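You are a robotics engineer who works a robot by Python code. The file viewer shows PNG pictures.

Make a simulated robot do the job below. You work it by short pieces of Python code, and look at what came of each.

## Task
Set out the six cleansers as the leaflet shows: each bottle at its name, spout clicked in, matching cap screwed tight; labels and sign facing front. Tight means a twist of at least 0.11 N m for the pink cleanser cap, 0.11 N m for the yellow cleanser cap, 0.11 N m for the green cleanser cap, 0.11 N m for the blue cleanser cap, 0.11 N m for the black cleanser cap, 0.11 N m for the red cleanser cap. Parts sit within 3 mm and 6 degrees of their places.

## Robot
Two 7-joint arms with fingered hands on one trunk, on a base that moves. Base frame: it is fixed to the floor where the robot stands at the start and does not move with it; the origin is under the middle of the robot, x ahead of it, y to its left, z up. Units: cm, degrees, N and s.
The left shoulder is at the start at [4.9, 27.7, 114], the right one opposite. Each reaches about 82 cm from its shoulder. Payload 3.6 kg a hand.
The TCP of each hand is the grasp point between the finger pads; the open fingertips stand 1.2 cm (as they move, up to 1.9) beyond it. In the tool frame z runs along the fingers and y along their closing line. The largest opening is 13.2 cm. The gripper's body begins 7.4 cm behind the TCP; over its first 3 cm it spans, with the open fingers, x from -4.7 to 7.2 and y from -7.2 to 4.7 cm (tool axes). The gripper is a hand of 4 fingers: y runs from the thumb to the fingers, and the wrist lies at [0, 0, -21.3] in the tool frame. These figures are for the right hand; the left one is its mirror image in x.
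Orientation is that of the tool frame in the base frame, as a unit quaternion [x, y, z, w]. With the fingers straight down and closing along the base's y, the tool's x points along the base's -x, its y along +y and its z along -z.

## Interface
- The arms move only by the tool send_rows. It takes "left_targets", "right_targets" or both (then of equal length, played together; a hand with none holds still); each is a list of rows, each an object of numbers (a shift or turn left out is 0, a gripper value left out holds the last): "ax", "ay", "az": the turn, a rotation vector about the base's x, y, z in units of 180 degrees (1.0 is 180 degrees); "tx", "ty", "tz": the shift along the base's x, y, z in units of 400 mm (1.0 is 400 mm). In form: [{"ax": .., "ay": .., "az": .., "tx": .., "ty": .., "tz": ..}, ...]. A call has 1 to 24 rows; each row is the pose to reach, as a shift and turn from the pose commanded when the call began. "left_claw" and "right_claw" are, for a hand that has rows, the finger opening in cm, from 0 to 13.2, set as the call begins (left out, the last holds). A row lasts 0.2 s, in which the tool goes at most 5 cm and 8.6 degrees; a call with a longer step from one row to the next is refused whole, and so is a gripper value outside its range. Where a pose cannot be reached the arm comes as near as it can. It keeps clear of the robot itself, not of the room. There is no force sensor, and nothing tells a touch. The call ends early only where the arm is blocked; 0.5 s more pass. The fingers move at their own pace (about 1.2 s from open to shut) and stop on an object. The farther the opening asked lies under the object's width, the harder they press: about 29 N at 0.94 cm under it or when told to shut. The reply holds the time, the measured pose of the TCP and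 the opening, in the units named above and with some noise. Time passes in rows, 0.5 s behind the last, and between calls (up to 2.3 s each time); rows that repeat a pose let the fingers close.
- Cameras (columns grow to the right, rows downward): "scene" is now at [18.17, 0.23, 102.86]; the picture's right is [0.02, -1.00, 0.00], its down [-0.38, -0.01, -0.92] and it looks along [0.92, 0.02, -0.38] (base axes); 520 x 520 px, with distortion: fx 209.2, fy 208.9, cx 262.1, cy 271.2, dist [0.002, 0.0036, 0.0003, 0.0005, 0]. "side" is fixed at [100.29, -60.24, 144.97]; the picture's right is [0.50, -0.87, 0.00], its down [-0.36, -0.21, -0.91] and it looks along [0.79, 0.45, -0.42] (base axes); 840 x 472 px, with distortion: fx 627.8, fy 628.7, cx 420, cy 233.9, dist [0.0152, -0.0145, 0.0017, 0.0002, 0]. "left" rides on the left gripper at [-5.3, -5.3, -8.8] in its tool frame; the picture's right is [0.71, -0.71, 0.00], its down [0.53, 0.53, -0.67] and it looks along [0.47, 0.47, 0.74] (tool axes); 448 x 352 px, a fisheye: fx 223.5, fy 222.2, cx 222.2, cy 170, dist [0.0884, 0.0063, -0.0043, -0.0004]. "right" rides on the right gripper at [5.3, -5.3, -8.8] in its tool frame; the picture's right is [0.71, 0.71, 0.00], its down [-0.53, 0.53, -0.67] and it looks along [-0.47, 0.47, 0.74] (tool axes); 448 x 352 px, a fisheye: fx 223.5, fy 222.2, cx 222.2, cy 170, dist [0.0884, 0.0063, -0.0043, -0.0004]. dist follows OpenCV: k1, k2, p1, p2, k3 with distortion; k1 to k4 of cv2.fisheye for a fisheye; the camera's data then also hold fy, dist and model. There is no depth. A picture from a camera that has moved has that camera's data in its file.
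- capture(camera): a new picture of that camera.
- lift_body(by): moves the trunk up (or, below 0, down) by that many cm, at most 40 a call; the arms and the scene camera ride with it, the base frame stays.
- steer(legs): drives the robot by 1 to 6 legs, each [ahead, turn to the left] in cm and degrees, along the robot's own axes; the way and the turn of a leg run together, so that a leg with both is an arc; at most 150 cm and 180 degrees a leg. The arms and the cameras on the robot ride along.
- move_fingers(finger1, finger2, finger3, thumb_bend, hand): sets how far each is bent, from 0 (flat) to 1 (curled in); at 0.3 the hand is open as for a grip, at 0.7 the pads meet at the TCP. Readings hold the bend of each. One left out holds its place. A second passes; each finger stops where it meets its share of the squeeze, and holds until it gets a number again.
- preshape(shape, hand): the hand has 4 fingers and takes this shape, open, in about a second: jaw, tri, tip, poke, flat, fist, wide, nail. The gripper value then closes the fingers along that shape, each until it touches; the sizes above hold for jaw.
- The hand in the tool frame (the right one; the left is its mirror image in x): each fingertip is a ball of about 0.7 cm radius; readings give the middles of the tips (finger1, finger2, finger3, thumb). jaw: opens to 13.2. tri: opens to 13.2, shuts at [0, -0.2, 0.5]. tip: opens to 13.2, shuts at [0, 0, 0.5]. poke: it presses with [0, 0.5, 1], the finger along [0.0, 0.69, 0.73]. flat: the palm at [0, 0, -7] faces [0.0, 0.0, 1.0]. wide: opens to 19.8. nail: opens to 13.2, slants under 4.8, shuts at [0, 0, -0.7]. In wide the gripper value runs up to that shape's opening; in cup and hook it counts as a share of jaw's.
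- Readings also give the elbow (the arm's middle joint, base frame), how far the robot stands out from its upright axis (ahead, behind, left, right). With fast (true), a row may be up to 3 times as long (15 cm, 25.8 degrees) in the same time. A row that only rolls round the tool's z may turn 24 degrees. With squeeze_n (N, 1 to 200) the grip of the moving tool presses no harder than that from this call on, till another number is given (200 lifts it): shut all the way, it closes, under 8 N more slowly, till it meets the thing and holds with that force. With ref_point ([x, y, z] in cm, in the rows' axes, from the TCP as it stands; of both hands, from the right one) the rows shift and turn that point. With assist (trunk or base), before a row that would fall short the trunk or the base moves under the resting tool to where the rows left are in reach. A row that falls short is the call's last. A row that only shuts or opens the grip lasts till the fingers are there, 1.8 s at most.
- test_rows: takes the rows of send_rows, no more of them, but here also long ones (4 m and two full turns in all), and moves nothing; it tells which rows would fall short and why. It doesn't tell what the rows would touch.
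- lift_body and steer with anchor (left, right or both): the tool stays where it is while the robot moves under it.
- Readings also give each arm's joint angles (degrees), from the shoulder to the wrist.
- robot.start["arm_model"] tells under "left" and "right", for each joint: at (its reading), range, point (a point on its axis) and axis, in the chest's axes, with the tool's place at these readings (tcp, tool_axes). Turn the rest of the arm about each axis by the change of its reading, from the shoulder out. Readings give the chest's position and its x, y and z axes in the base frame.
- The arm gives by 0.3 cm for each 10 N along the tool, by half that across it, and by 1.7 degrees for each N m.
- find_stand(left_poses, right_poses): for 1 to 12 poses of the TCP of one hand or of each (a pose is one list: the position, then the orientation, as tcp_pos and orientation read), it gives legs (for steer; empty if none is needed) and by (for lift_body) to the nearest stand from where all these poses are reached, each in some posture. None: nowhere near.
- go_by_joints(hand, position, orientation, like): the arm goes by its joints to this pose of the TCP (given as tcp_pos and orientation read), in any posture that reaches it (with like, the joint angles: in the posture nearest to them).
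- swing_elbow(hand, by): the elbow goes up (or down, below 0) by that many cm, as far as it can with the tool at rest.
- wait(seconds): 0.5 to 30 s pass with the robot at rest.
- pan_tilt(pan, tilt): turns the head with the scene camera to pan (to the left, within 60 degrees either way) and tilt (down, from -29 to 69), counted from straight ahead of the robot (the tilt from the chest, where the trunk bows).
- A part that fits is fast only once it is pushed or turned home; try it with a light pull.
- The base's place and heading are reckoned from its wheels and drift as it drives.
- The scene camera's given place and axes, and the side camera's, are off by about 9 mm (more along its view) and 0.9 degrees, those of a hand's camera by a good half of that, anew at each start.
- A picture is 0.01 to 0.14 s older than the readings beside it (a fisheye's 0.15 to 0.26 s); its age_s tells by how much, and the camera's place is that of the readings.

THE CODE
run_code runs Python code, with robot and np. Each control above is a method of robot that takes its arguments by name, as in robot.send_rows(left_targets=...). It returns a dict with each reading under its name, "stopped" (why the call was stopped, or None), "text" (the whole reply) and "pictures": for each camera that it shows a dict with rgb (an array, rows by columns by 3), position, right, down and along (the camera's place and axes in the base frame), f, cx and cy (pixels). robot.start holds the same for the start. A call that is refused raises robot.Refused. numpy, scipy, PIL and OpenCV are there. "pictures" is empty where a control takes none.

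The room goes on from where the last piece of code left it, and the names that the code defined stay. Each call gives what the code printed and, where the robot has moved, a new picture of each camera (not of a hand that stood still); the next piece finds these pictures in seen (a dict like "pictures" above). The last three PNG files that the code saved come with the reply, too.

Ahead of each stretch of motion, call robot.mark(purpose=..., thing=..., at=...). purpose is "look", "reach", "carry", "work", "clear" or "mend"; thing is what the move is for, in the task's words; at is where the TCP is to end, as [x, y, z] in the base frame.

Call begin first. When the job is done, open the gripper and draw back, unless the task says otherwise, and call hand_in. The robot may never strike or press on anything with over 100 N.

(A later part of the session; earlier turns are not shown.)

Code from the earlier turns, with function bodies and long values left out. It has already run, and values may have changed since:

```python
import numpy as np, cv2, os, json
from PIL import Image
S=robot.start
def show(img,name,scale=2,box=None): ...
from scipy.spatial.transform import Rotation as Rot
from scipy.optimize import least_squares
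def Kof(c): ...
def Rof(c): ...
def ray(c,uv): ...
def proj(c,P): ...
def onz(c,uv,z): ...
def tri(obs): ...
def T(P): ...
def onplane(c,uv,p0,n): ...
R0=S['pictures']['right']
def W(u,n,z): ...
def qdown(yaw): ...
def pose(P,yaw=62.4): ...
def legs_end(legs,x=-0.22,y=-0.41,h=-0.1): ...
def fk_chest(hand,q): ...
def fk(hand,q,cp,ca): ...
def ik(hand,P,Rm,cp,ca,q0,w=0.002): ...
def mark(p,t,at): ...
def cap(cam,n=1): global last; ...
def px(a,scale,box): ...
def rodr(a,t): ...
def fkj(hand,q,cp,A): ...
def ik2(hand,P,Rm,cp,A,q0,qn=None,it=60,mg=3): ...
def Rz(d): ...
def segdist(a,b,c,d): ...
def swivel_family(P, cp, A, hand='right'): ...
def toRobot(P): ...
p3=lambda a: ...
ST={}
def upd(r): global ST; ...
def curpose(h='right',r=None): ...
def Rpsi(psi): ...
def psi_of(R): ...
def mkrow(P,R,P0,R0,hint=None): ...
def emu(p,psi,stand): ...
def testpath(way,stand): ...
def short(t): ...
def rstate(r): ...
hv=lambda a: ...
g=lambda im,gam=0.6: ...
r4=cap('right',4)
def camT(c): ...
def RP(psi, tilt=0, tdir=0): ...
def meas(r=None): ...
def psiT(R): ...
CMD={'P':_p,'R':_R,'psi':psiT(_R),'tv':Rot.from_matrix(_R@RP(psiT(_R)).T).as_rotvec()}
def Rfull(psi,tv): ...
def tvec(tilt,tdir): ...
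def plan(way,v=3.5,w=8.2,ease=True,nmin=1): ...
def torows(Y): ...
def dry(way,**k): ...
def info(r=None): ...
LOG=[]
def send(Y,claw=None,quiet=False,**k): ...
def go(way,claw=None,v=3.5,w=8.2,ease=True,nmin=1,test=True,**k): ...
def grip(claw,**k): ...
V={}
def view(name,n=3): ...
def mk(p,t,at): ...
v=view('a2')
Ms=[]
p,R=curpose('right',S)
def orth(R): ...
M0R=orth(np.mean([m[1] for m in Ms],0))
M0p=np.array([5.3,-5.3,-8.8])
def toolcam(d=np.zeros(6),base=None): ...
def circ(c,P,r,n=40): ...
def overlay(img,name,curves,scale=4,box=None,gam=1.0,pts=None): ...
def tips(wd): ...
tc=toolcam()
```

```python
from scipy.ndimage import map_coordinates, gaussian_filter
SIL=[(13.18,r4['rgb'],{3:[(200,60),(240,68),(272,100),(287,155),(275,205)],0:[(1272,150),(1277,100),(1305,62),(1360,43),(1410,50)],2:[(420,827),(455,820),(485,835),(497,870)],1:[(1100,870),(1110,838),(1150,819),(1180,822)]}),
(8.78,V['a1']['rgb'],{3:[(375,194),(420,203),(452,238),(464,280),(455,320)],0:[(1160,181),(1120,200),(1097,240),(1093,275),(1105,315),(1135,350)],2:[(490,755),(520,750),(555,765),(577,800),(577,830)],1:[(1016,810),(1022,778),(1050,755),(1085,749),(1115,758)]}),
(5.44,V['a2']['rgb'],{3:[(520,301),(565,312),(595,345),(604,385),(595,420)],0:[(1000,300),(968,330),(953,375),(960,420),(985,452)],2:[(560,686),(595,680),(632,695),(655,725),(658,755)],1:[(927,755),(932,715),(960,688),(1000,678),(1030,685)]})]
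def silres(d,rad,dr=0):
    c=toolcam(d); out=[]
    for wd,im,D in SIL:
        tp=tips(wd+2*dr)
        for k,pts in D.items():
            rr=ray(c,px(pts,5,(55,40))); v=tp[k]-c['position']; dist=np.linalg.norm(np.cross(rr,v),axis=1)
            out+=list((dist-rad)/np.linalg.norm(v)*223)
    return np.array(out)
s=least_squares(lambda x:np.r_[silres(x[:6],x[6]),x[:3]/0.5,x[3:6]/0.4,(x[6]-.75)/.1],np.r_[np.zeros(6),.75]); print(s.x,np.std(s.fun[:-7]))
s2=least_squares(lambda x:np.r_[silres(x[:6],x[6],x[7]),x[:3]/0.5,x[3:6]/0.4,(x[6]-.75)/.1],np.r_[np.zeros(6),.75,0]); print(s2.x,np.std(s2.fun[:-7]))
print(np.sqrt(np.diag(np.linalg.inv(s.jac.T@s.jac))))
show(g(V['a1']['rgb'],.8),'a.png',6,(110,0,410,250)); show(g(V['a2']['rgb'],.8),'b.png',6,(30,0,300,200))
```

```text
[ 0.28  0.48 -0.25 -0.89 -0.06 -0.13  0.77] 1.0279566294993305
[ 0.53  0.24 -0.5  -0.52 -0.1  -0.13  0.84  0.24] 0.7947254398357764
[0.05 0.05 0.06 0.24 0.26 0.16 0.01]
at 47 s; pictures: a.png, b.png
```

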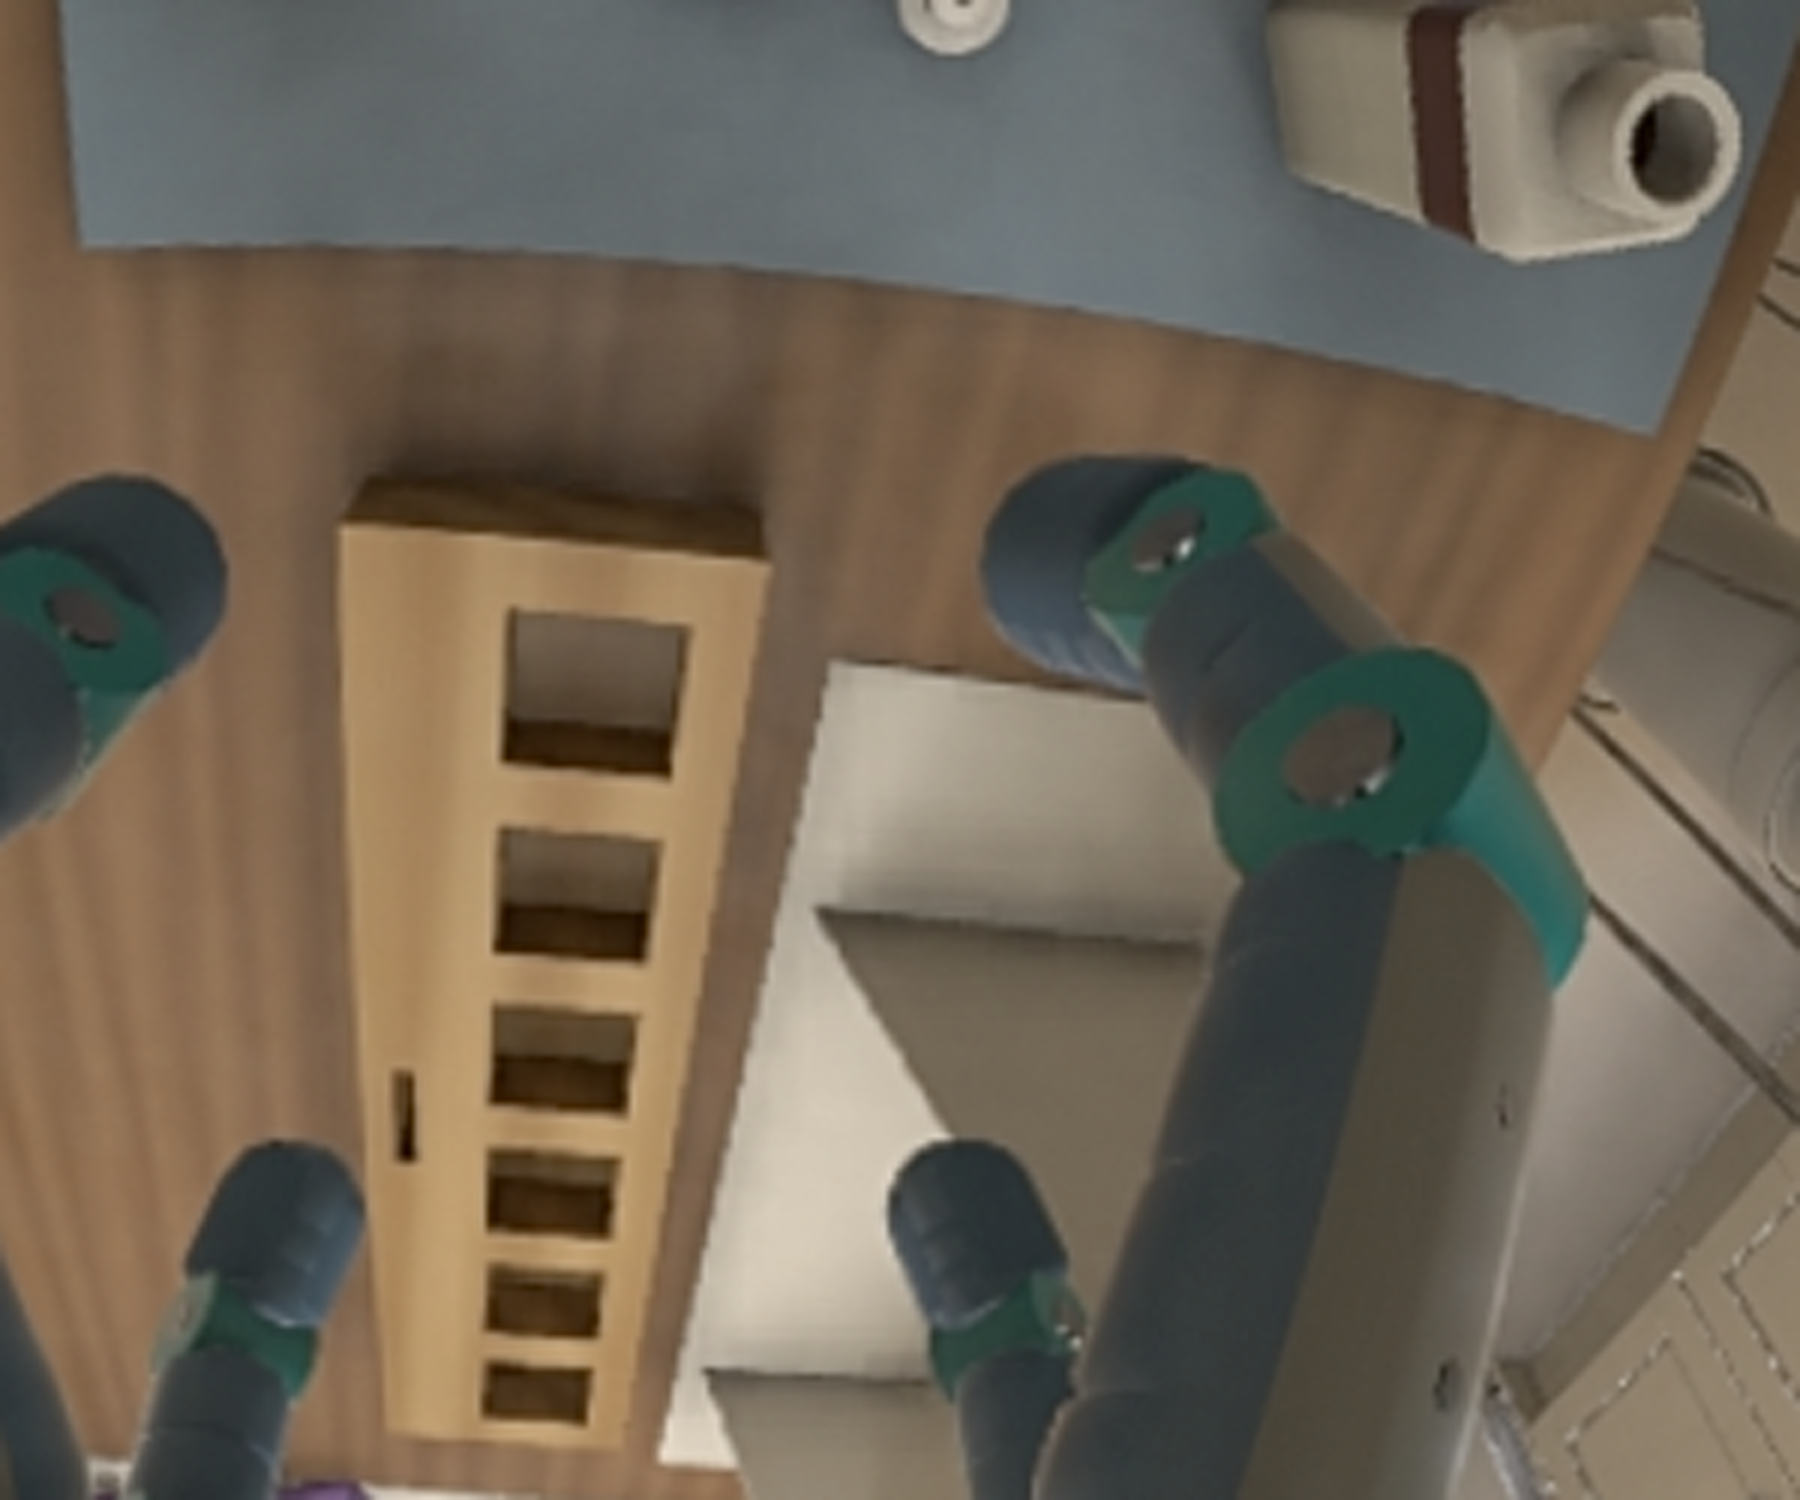

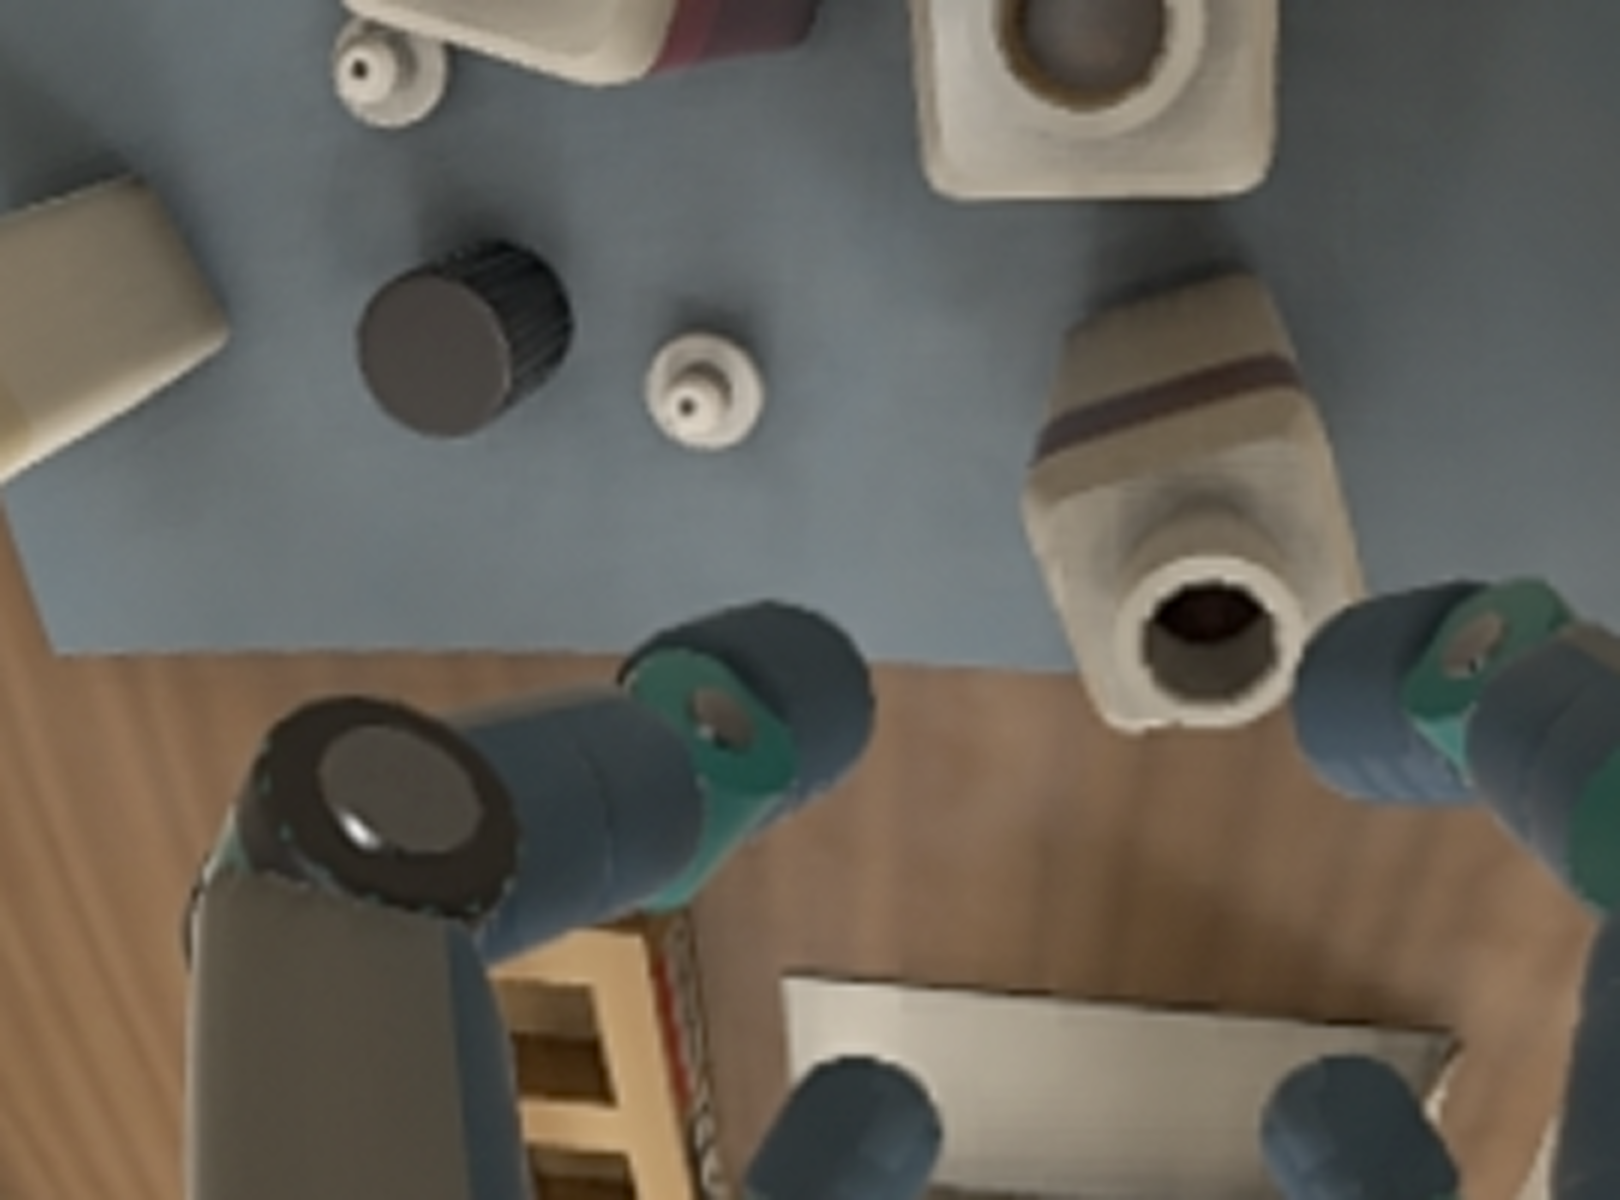

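```python
M0R=orth(np.array([[0.7071,0.7071,0],[-0.526,0.526,-0.668],[-0.472,0.472,0.7445]])); GP=np.array([5.45,-5.34,-8.8])
PAR={}; PRI={}
def addpar(k,v,s): PAR[k]=np.array(v,float).reshape(-1); PRI[k]=(PAR[k].copy(),np.broadcast_to(np.array(s,float),PAR[k].shape).copy())
addpar('mount',np.zeros(6),[.5,.5,.5,.4,.4,.4]); PAR['mount'][:]=s.x[:6]
addpar('tip',[.77,0.05],[.1,.1])
def toolpose(nm,P=None):
    P=P or PAR; c=V[nm]; R=orth(Rof(c)).T@M0R; p=c['position']-R@GP
    if 'v_'+nm in P:
        d=P['v_'+nm]; p=p+d[:3]; R=Rot.from_rotvec(np.radians(d[3:])).as_matrix()@R
    return p,R
def vc(nm,P=None):
    P=P or PAR; p,R=toolpose(nm,P); d=P['mount']; c=dict(V[nm])
    c['position']=p+R@(M0p+d[:3]); c['right'],c['down'],c['along']=Rot.from_rotvec(np.radians(d[3:])).as_matrix()@M0R@R.T; return c
def view(name,n=3):
    c=camT(cap('right',n)); c['st']={a:b for a,b in ST.items() if a!='pictures'}; c['cmd']=dict(CMD); V[name]=c
    addpar('v_'+name,np.zeros(6),[.07,.07,.07,.1,.1,.1]); return c
for nm in V: addpar('v_'+nm,np.zeros(6),[.07,.07,.07,.1,.1,.1])
OBS={}   # key -> (view, fun(P)->Nx3, q, normals or None, sigma)
def edge_search(img,uv,nrm,rng,pol,sig=0.7):
    im=gaussian_filter((img/255.)**1.3,(sig,sig,0)); t=np.arange(-rng-1,rng+1.01,0.25)
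    X=uv[:,None,:]+nrm[:,None,:]*t[None,:,None]
    I=np.stack([map_coordinates(im[...,k],[X[...,1],X[...,0]],order=3,mode='nearest') for k in range(3)],-1)
    Gd=np.gradient(I,axis=1)*4
    s_=np.linalg.norm(Gd,axis=2) if pol==0 else pol*Gd.sum(2)/np.sqrt(3)
    s_=s_[:,4:-4]; t=t[4:-4]; i=np.argmax(s_*(1-0.3*(t/rng)**2),1); k=np.arange(len(uv)); ok=(i>0)&(i<len(t)-1); i=np.clip(i,1,len(t)-2)
    a,b,c=s_[k,i-1],s_[k,i],s_[k,i+1]; off=np.clip((a-c)/(2*(a-2*b+c)-1e-12),-2,2)*0.25
    return t[i]+off,b*ok
def snap(key,nm,fun,rng=3,pol=0,thr=0.02,sig=0.5,mask=None):
    # fun(P)->(pts, outward offsets pts2, tangents pts3); pol=+1: brighter on the outward side
    c=vc(nm); X,O,Tn=fun(PAR); uv=proj(c,X); tt=proj(c,X+0.02*Tn)-uv; tt/=np.linalg.norm(tt,axis=1,keepdims=True)+1e-12
    nr=np.c_[tt[:,1],-tt[:,0]]; nr*=np.sign(np.sum(nr*(proj(c,X+0.02*O)-uv),1)+1e-12)[:,None]
    d,st=edge_search(c['rgb'],uv,nr,rng,pol); q=uv+nr*d[:,None]
    ok=(st>thr)&(q[:,0]>2)&(q[:,0]<445)&(q[:,1]>2)&(q[:,1]<349)
    if mask is not None: ok&=mask(uv,X,O,c)
    idx=np.where(ok)[0]; OBS[(nm,key)]=(nm,(lambda P,f=fun,i=idx:f(P)[0][i]),q[idx],nr[idx],sig); return len(idx)
def addpt(key,nm,uv,sig=0.4,fun=None):
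    if fun is None and key not in PAR: addpar(key,onz(vc(nm),uv,89),30)
    OBS[(nm,key)]=(nm,fun or (lambda P,k=key:P[k][None]),np.array(uv,float).reshape(-1,2),None,sig)
def resid(P,keys):
    cams={}; out=[]
    for k in keys:
        nm,f,q,nr,sg=OBS[k]
        if len(q)==0: out.append(np.zeros(0)); continue
        if nm not in cams: cams[nm]=vc(nm,P)
        e=proj(cams[nm],f(P))-q; out.append((e.ravel() if nr is None else (e*nr).sum(1))/sg)
    return out
def solve(free,keys=None,sil=False,verbose=True):
    keys=[k for k in (keys or OBS) if k in OBS]; sz=np.cumsum([0]+[len(PAR[k]) for k in free])
    def un(x): P=dict(PAR); P.update({k:x[sz[i]:sz[i+1]] for i,k in enumerate(free)}); return P
    def f(x):
        P=un(x); r=np.concatenate(resid(P,keys)); r=r/(1+(r/1.5)**2)**0.35
        if sil: r=np.r_[r,silres(P['mount'],*P['tip'])/2.0]
        return np.r_[r,np.concatenate([(P[k]-PRI[k][0])/PRI[k][1] for k in free])]
    s=least_squares(f,np.concatenate([PAR[k] for k in free]),max_nfev=25); PAR.update({k:v.copy() for k,v in un(s.x).items()})
    sd_=np.sqrt(np.diag(np.linalg.inv(s.jac.T@s.jac)))
    if verbose:
        for i,k in enumerate(free):
            if verbose==2 or not k.startswith('v_'): print(' ',k,np.round(PAR[k],3).tolist(),'+-',np.round(sd_[sz[i]:sz[i+1]],2).tolist())
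        print('  rms',{'/'.join(k):(len(r),round(float(np.sqrt(np.mean(r**2)))*OBS[k][4],2)) for k,r in zip(keys,resid(PAR,keys)) if len(r)})
def showobs(nm,name,scale=4,box=None,extra=(),gam=0.8,keys=None):
    c=vc(nm); pts=[];cur=list(extra)
    for k,(n_,f,q,nr,sg) in OBS.items():
        if n_==nm and len(q) and (keys is None or k[1] in keys):
            pts+=list(q); m=proj(c,f(PAR))
            for j,p in enumerate(m):
                t=np.array([nr[j][1],-nr[j][0]]) if nr is not None else np.array([1,0.]); cur.append(np.array([p-t,p+t]))
    return overlay(c,name,cur,scale,box,gam,pts)
def sq(w1,w2,n=5,f=0.75):
    t=np.linspace(-f,f,n); X=[];O=[];Tn=[]
    for o in ([1,0],[0,1],[-1,0],[0,-1]):
        o=np.array(o+[0.]); tn=np.array([-o[1],o[0],0])
        for s_ in t: X.append((o+tn*s_)*[w1/2,w2/2,0]); O.append(o); Tn.append(tn)
    return np.array(X),np.array(O),np.array(Tn)
SQ=sq(2,2)
addpar('rack',[-76.3,31.2,90.3,0],[3,3,3,3]); addpar('rdim',[6.03,4.22,4.22],[.3,.3,.3])
def pocket(i,P=None):
    P=P or PAR; r=P['rack']; return r[:3]+Rz(r[3])@[(i-2.5)*P['rdim'][0],0,0]
def m_pockets(ids):
    def f(P):
        A=Rz(P['rack'][3]); d=P['rdim']; X=(SQ[0]*[d[1]/2,d[2]/2,0])@A.T
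        return np.concatenate([X+pocket(i,P) for i in ids]),np.tile(SQ[1]@A.T,(len(ids),1)),np.tile(SQ[2]@A.T,(len(ids),1))
    return f
_t=np.linspace(0,2*np.pi,24,endpoint=False); CO=np.c_[np.cos(_t),np.sin(_t),0*_t]; CT=np.c_[-np.sin(_t),np.cos(_t),0*_t]
addpar('neck',[0.85,1.2],[.2,.2])
def m_circ(key,rk,ri,dz=0): return lambda P:(P[key][:3]+CO*P[rk][ri]+[0,0,dz],CO,CT)
A1=lambda a:px(a,6,(110,0)); A2=lambda a:px(a,6,(30,0))
for k,a,b in [('matBL',(82,247),(56,655)),('footR',(833,660),(783,977)),('rackFR',(768,562),(643,932)),('s1',(963,0),(687,406))]:
    addpt(k,'a1',A1(a),0.5 if k!='s1' else 1); addpt(k,'a2',A2(b))
P_,e=tri([(vc('a1'),A1((1676,148))),(vc('a2'),A2((1211,642)))]); print(P_,e); addpar('pinkB',P_,3)
for j,(a,b) in enumerate([((596,697),5),((577,897),4),((563,1060),3),((550,1193),2),((543,1303),1),((536,1394),0)]): print(onz(vc('a1'),A1(a),90.3))
```

```text
[-43.93  15.57  98.75] [0.2, 0.2]
[-60.54  31.19  90.3 ]
[-66.52  31.28  90.3 ]
[-72.47  31.34  90.3 ]
[-78.42  31.48  90.3 ]
[-84.39  31.5   90.3 ]
[-90.37  31.57  90.3 ]
at 47 s; pictures: none, as the robot has not moved
```

```python
PAR['rack'][:]=[-75.45,31.4,90.3,-0.7]; PAR['rdim'][0]=5.97
for it in range(2):
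    snap('rack','a1',m_pockets(range(6)),2.5,+1)
    for nm in ('a1','a2'): snap('pinkBi',nm,m_circ('pinkB','neck',0),2.5,+1,thr=0.04)
    solve(['mount','tip','rack','rdim','neck','pinkB','matBL','footR','rackFR','s1','v_a1','v_a2'],sil=True,verbose=it)
print(onz(vc('a1'),A1((1652,437)),PAR['matBL'][2]))
showobs('a1','a.png',6,(140,60,280,250)); showobs('a2','b.png',10,(185,30,275,135))
```

```text
mount [0.47, 0.311, -0.337, -0.281, -0.12, -0.142] +- [0.08, 0.08, 0.12, 0.22, 0.28, 0.2]
  tip [0.818, 0.147] +- [0.03, 0.07]
  rack [-75.643, 31.379, 90.593, -0.508] +- [0.96, 0.17, 0.93, 0.22]
  rdim [6.048, 4.23, 4.25] +- [0.19, 0.14, 0.14]
  neck [0.873, 1.2] +- [0.01, 0.2]
  pinkB [-43.91, 15.556, 98.866] +- [0.12, 0.08, 0.19]
  matBL [-51.283, 44.359, 86.483] +- [0.18, 0.23, 0.36]
  footR [-61.08, 24.859, 85.946] +- [0.24, 0.15, 0.33]
  rackFR [-57.172, 27.411, 89.194] +- [0.19, 0.13, 0.28]
  s1 [-44.293, 25.181, 88.834] +- [0.14, 0.13, 0.31]
  rms {'a1/matBL': (2, 0.15), 'a2/matBL': (2, 0.1), 'a1/footR': (2, 0.2), 'a2/footR': (2, 0.13), 'a1/rackFR': (2, 0.21), 'a2/rackFR': (2, 0.13), 'a1/s1': (2, 0.17), 'a2/s1': (2, 0.02), 'a1/rack': (120, 0.19), 'a1/pinkBi': (24, 0.18), 'a2/pinkBi': (24, 0.22)}
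[-50.32   3.63  86.48]
at 47 s; pictures: a.png, b.png
```

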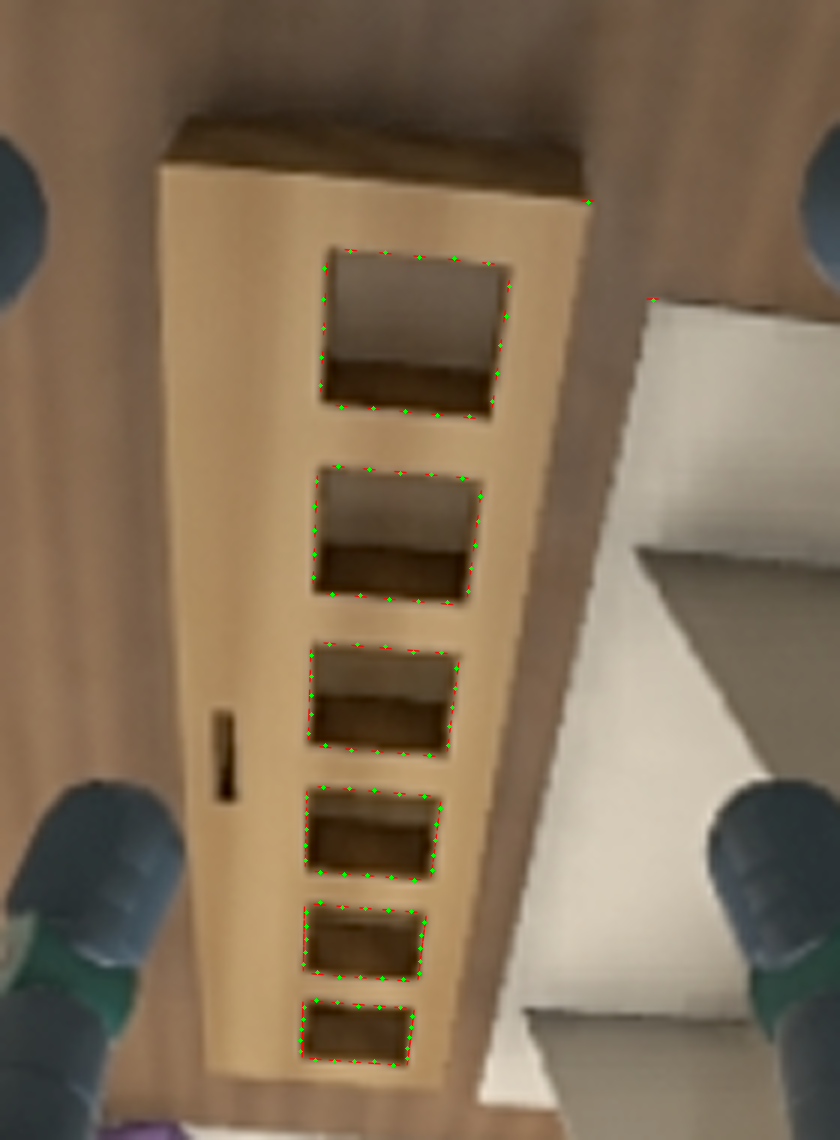

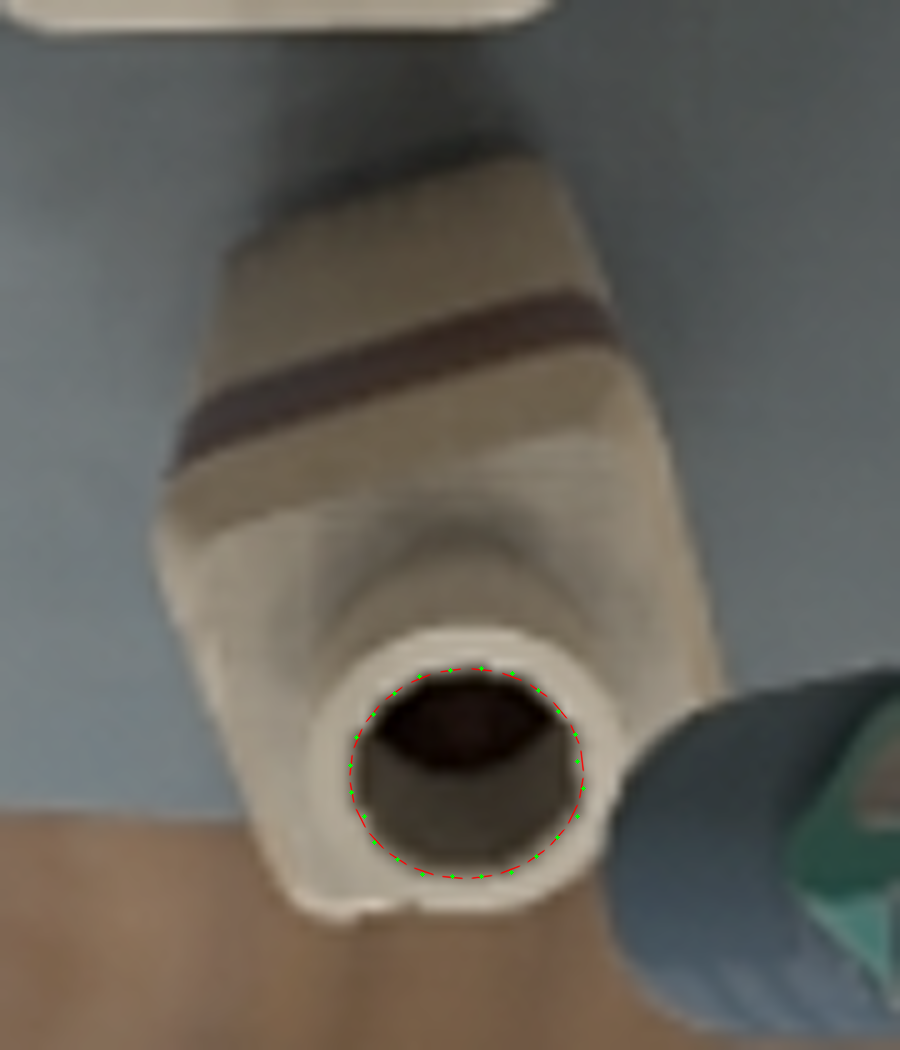

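```python
addpar('rfr',[18.1,-3.8],[1,1]); del PAR['rackFR']
for nm in('a1','a2'):
    o=OBS[(nm,'rackFR')]; OBS[(nm,'rackFR')]=(nm,lambda P:(P['rack'][:3]+Rz(P['rack'][3])@np.r_[P['rfr'],0])[None])+o[2:]
# body: width, z of band top and band bottom, shoulder and bottom below the neck top
addpar('body',[3.95,3.4,5.1,1.9,12.35],[.3,1,1,1,1])
B2=lambda a:px(a,10,(185,30))
X=onz(vc('a2'),B2([(215,455),(570,340)]),95.4); print(X,np.degrees(np.arctan2(*(X[1]-X[0])[1::-1])))
addpar('pinkB_y',[202],30)   # direction the label faces
def m_face(key,k,zi,f=0.7,n=7,up=1):
    def fun(P):
        a=np.radians(P[key+'_y'][0]+90*k); o=np.array([np.cos(a),np.sin(a),0]); tn=np.array([-o[1],o[0],0]); w=P['body'][0]/2
        X=P[key][:3]+o*w+np.outer(np.linspace(-f,f,n)*w,tn)-[0,0,P['body'][zi]]
        return X,np.tile([0,0,up*1.],(n,1)),np.tile(tn,(n,1))
    return fun
def wire(key,P=None,pos=None,yaw=None,rc=0.45):
    P=P or PAR; w=P['body'][0]/2; pos=P[key][:3] if pos is None else pos; yaw=P[key+'_y'][0] if yaw is None else yaw; L=[]
    for k in range(4):
        for a in np.linspace(0,90,5): L.append(Rz(yaw+90*k)@np.array([w-rc+rc*np.cos(np.radians(a)),w-rc+rc*np.sin(np.radians(a)),0]))
    L=np.array(L+L[:1]); out=[L+pos-[0,0,P['body'][i]] for i in (1,2,3,4)]
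    C=np.r_[CO,CO[:1]]; return out+[pos+C*P['neck'][1],pos+C*P['neck'][1]-[0,0,P['body'][3]]]
ims=[overlay(V[nm],f,[proj(vc(nm),x) for x in wire('pinkB')],10,b,0.8) for nm,f,b in [('a2','a.png',(185,30,275,135)),('a1','b.png',(310,0,410,60))]]
```

```text
[[-42.71  17.73  95.4 ]
 [-41.39  14.88  95.4 ]] -65.23222236011735
at 47 s; pictures: a.png, b.png
```

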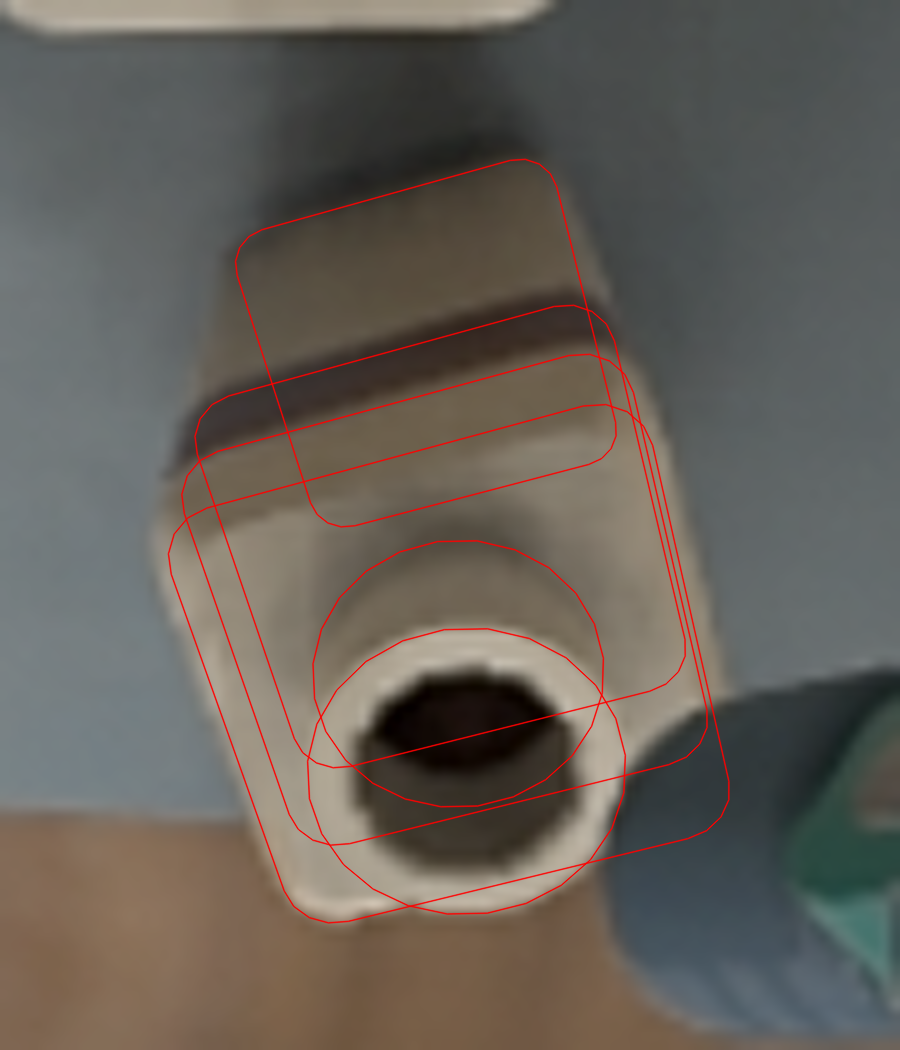

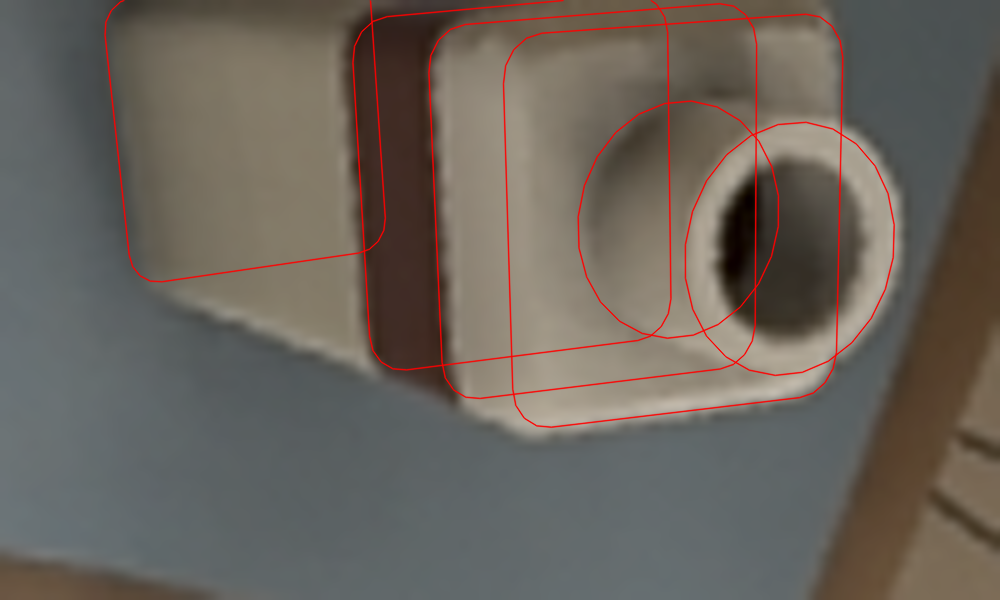

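```python
def m_sil(key,k,f=0.6,n=5):
    # upper edge of face k seen from behind (rounded, radius ~0.4): outline of the shoulder
    def fun(P):
        a=np.radians(P[key+'_y'][0]+90*k); o=np.array([np.cos(a),np.sin(a),0]); tn=np.array([-o[1],o[0],0]); w=P['body'][0]/2
        X=P[key][:3]+o*(w-0.02)+np.outer(np.linspace(-f,f,n)*w,tn)-[0,0,P['body'][3]+0.3]
        return X,np.tile(o,(n,1)),np.tile(tn,(n,1))
    return fun
PAR['body'][:]=[4.15,3.4,5.1,1.75,12.35]
ALL=['mount','tip','rack','rdim','rfr','neck','body','pinkB','pinkB_y','matBL','footR','s1','v_a1','v_a2']
for it in range(2):
    snap('rack','a1',m_pockets(range(6)),2.5,+1)
    snap('pb1','a2',m_face('pinkB',2,1),2,+1,thr=.01); snap('pb2','a2',m_face('pinkB',2,2),2,-1,thr=.01)
    snap('pb1','a1',m_face('pinkB',3,1),2,+1,thr=.01); snap('pb2','a1',m_face('pinkB',3,2),2,-1,thr=.01)
    snap('ps3','a2',m_sil('pinkB',3),2,-1); snap('ps0','a1',m_sil('pinkB',0),2,-1)
    snap('ps1','a2',m_sil('pinkB',1),2,-1,mask=lambda uv,X,O,c:uv[:,1]<96)
    for nm in ('a1','a2'): snap('pinkBo',nm,m_circ('pinkB','neck',1),1.5,-1,thr=0.05)
    solve(ALL,sil=True,verbose=it)
showobs('a2','a.png',10,(185,30,275,135))
print([pocket(i) for i in range(6)])
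```

```text
mount [0.489, 0.335, -0.344, -0.31, 0.01, -0.09] +- [0.08, 0.08, 0.12, 0.2, 0.23, 0.18]
  tip [0.817, 0.147] +- [0.03, 0.07]
  rack [-76.868, 31.449, 89.378, -0.563] +- [0.32, 0.15, 0.27, 0.21]
  rdim [6.293, 4.4, 4.424] +- [0.06, 0.05, 0.04]
  rfr [19.825, -3.808] +- [0.18, 0.06]
  neck [0.873, 1.203] +- [0.01, 0.01]
  body [4.251, 2.991, 5.011, 1.905, 12.35] +- [0.06, 0.08, 0.09, 0.15, 1.0]
  pinkB [-43.902, 15.591, 98.9] +- [0.11, 0.08, 0.18]
  pinkB_y [203.308] +- [0.51]
  matBL [-51.205, 44.307, 86.707] +- [0.17, 0.22, 0.33]
  footR [-61.005, 24.923, 86.069] +- [0.23, 0.13, 0.32]
  s1 [-44.277, 25.228, 88.925] +- [0.14, 0.11, 0.31]
  rms {'a1/matBL': (2, 0.09), 'a2/matBL': (2, 0.06), 'a1/footR': (2, 0.16), 'a2/footR': (2, 0.1), 'a1/rackFR': (2, 0.15), 'a2/rackFR': (2, 0.18), 'a1/s1': (2, 0.25), 'a2/s1': (2, 0.04), 'a1/rack': (120, 0.19), 'a1/pinkBi': (24, 0.29), 'a2/pinkBi': (24, 0.23), 'a2/pb1': (7, 0.09), 'a2/pb2': (7, 0.08), 'a1/pb1': (7, 0.11), 'a1/pb2': (7, 0.13), 'a2/ps3': (5, 0.12), 'a1/ps0': (5, 0.11), 'a2/ps1': (3, 0.21), 'a1/pinkBo': (21, 0.3), 'a2/pinkBo': (20, 0.37)}
[array([-92.6 ,  31.6 ,  89.38]), array([-86.31,  31.54,  89.38]), array([-80.01,  31.48,  89.38]), array([-73.72,  31.42,  89.38]), array([-67.43,  31.36,  89.38]), array([-61.14,  31.29,  89.38])]
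at 47 s; pictures: a.png
```

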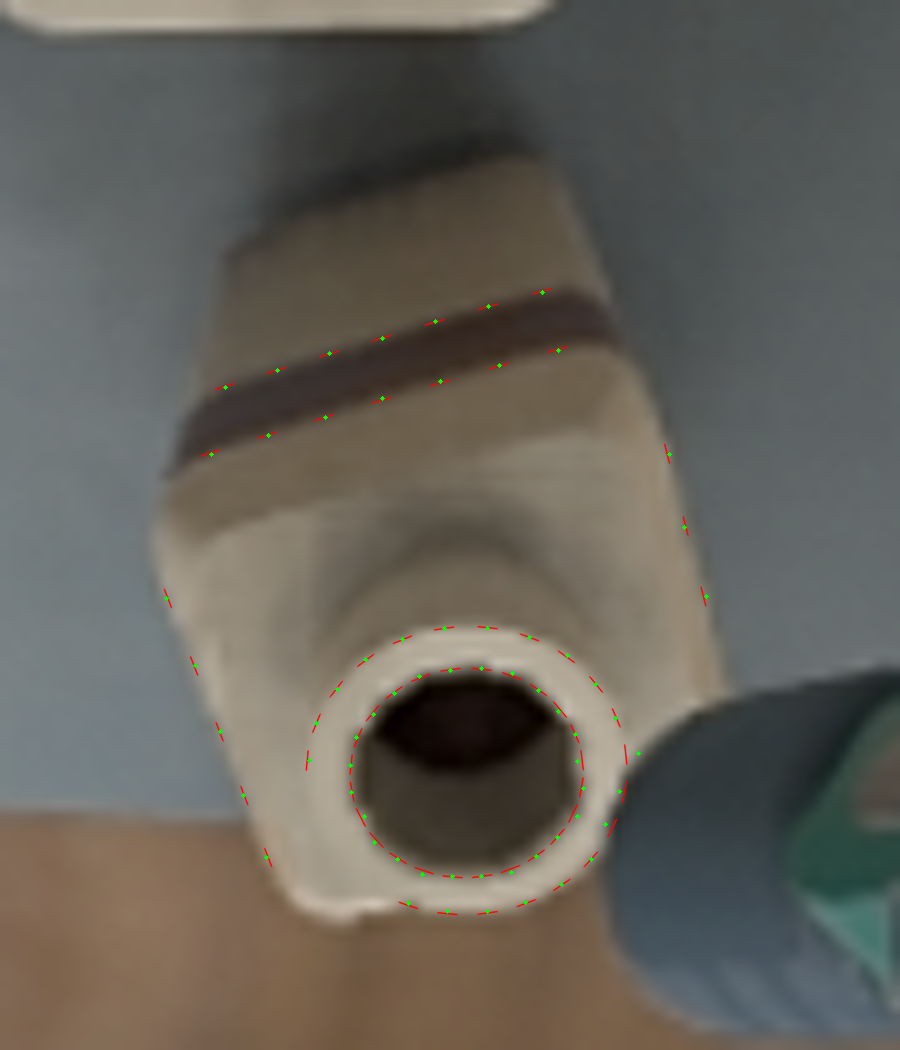

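```python
def errs(nm):
    p,R=toolpose(nm); c=V[nm]; pm,Rm=meas(c['st']); C=c['cmd']
    print(nm,'cam-cmd',p-C['P'],np.degrees(Rot.from_matrix(R@C['R'].T).as_rotvec()),'read-cmd',pm-C['P'],np.degrees(Rot.from_matrix(Rm@C['R'].T).as_rotvec()))
errs('a1'); errs('a2')
# re-base the commanded pose on what is measured
def rebase(dp,dr=np.zeros(3)):
    CMD['P']=CMD['P']+dp; R=Rot.from_rotvec(np.radians(dr)).as_matrix()@CMD['R']; CMD['R']=R
    CMD['psi']+=((psiT(R)-CMD['psi']+180)%360-180); CMD['tv']=Rot.from_matrix(R@RP(CMD['psi']).T).as_rotvec()
rebase(np.array([0.07,-0.35,0.18]),np.array([.15,-.08,.08]))
b=PAR['pinkB']
go([(b[0],b[1]+0.3,101.8,201),(b[0],b[1],99.8,203.3),(b[0],b[1],98.55,203.3)],claw=4.2,v=2.2)
v=view('a3'); errs('a3')
c=vc('a3'); overlay(c,'a.png',[proj(c,x) for x in wire('pinkB')]+[(circ(toolcam(PAR['mount']),P,0.77),1) for P in tips(ST['right_width']+.2)],6,(120,40,320,210),0.8);
```

```text
a1 cam-cmd [ 0.04 -0.38  0.26] [ 0.12 -0.11  0.1 ] read-cmd [ 0.06 -0.32  0.15] [ 0.22 -0.14  0.11]
a2 cam-cmd [ 0.02 -0.38  0.22] [ 0.05 -0.05  0.04] read-cmd [ 0.07 -0.4   0.24] [ 0.22 -0.14  0.11]
t 48.6 tcp [-43.76  15.68  98.59] psi 203.3 err [0.14 0.09 0.04] [ 0.  -0.1  0. ] w 4.22 elbow [-32.  19. 146.] q [52, 115, -125, 138, -142, 30, 134] 
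a3 cam-cmd [ 0.05 -0.11  0.  ] [-0.04 -0.02  0.04] read-cmd [0.14 0.09 0.04] [ 0.01 -0.11  0.01]
at 49 s; pictures: scene, right, side, a.png
```

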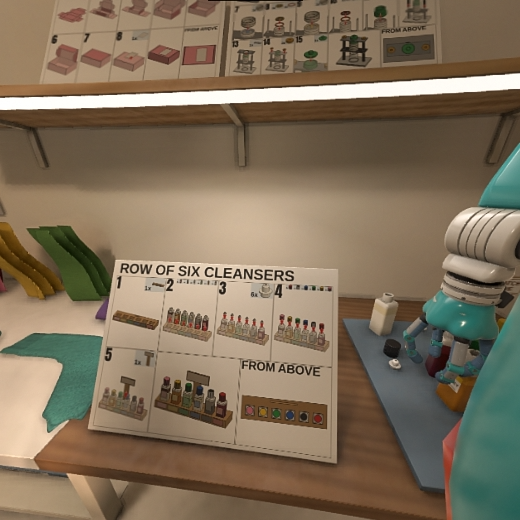

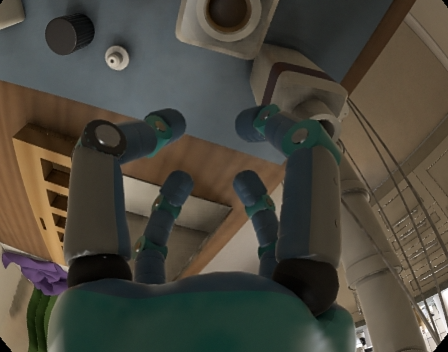

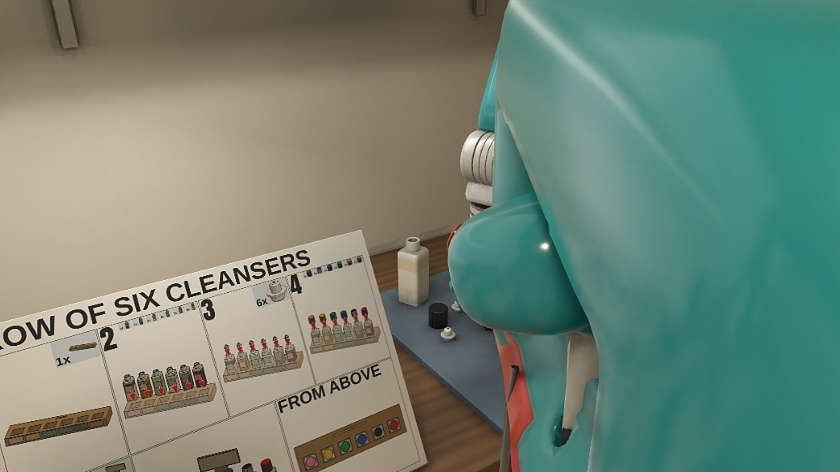

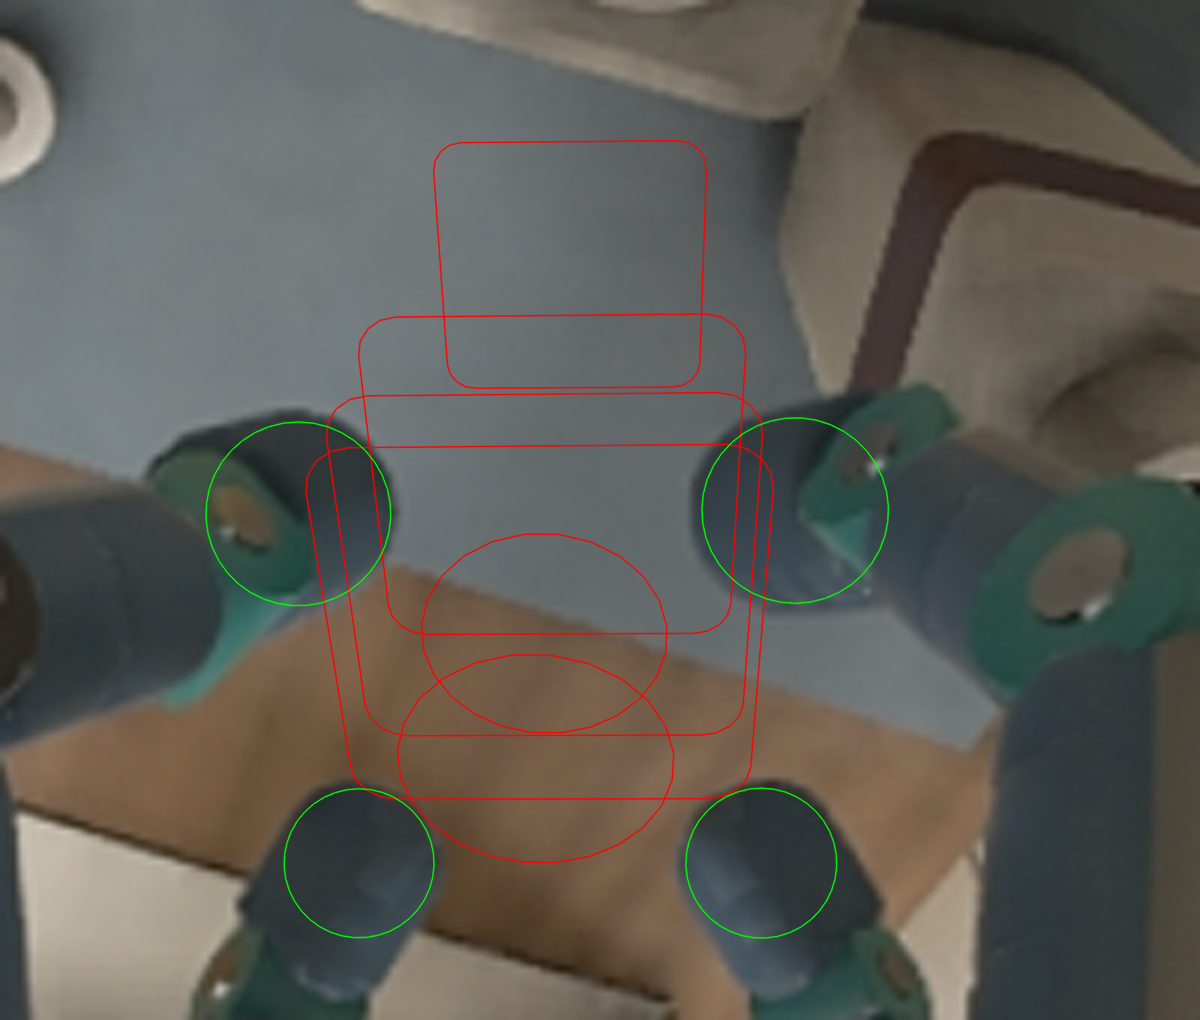

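```python
v=view('a4'); show(g(v['rgb'],.75),'a.png',7,(160,0,400,190))
c5=cap('scene',3); show(g(c5['rgb'],.75),'b.png',8,(360,270,500,460))
print(LOG[-1][1]['text'])
print(np.abs(V['a4']['rgb'].astype(float)-V['a3']['rgb']).max())
```

```text
t: 48.6
left_tcp_pos: [93.65, -31.84, 127.81]
left_orientation: [0.857, -0.515, 0.0, 0.0]
left_width: 13.17
left_shape: jaw
left_bend: [0.3, 0.3, 0.3, 0.3]
left_fingertips: [[-7.29, 0.05, 0.48], [-0.04, 7.27, 0.57], [7.26, 0.0, 0.51], [0.01, -7.37, 0.41]]
left_joint angles: [80.9, 57.0, -53.7, 101.0, -82.2, 106.2, -27.7]
left_elbow: [80.39, -56.01, 140.92]
right_tcp_pos: [173.48, -29.83, 98.59]
right_orientation: [0.909, -0.417, 0.001, 0.0]
right_width: 4.22
right_shape: jaw
right_bend: [0.58, 0.58, 0.58, 0.57]
right_fingertips: [[2.7, -0.04, 0.5], [0.04, 2.75, 0.42], [-2.66, -0.02, 0.47], [-0.03, -2.76, 0.52]]
right_joint angles: [52.0, 115.3, -125.2, 137.6, -142.4, 29.9, 134.0]
right_elbow: [185.25, -32.55, 146.16]
right joints allow a turn about the tool's z of: [40.0, -310.0]
trunk travel left (down, up): [-63.8, 3.8]
robot x, y, heading: [135.07, -61.11, 118.0]
stands out: [52.9, 25.0, 52.9, 64.1]
chest position: [134.83, -60.48, 136.07]
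chest axes: [[-0.4688, 0.8833, -0.0011], [-0.8833, -0.4688, 0.0], [-0.0005, 0.001, 1.0]]
head pan, tilt: [-50.0, 22.0]
20.0
at 49 s; pictures: a.png, b.png
```

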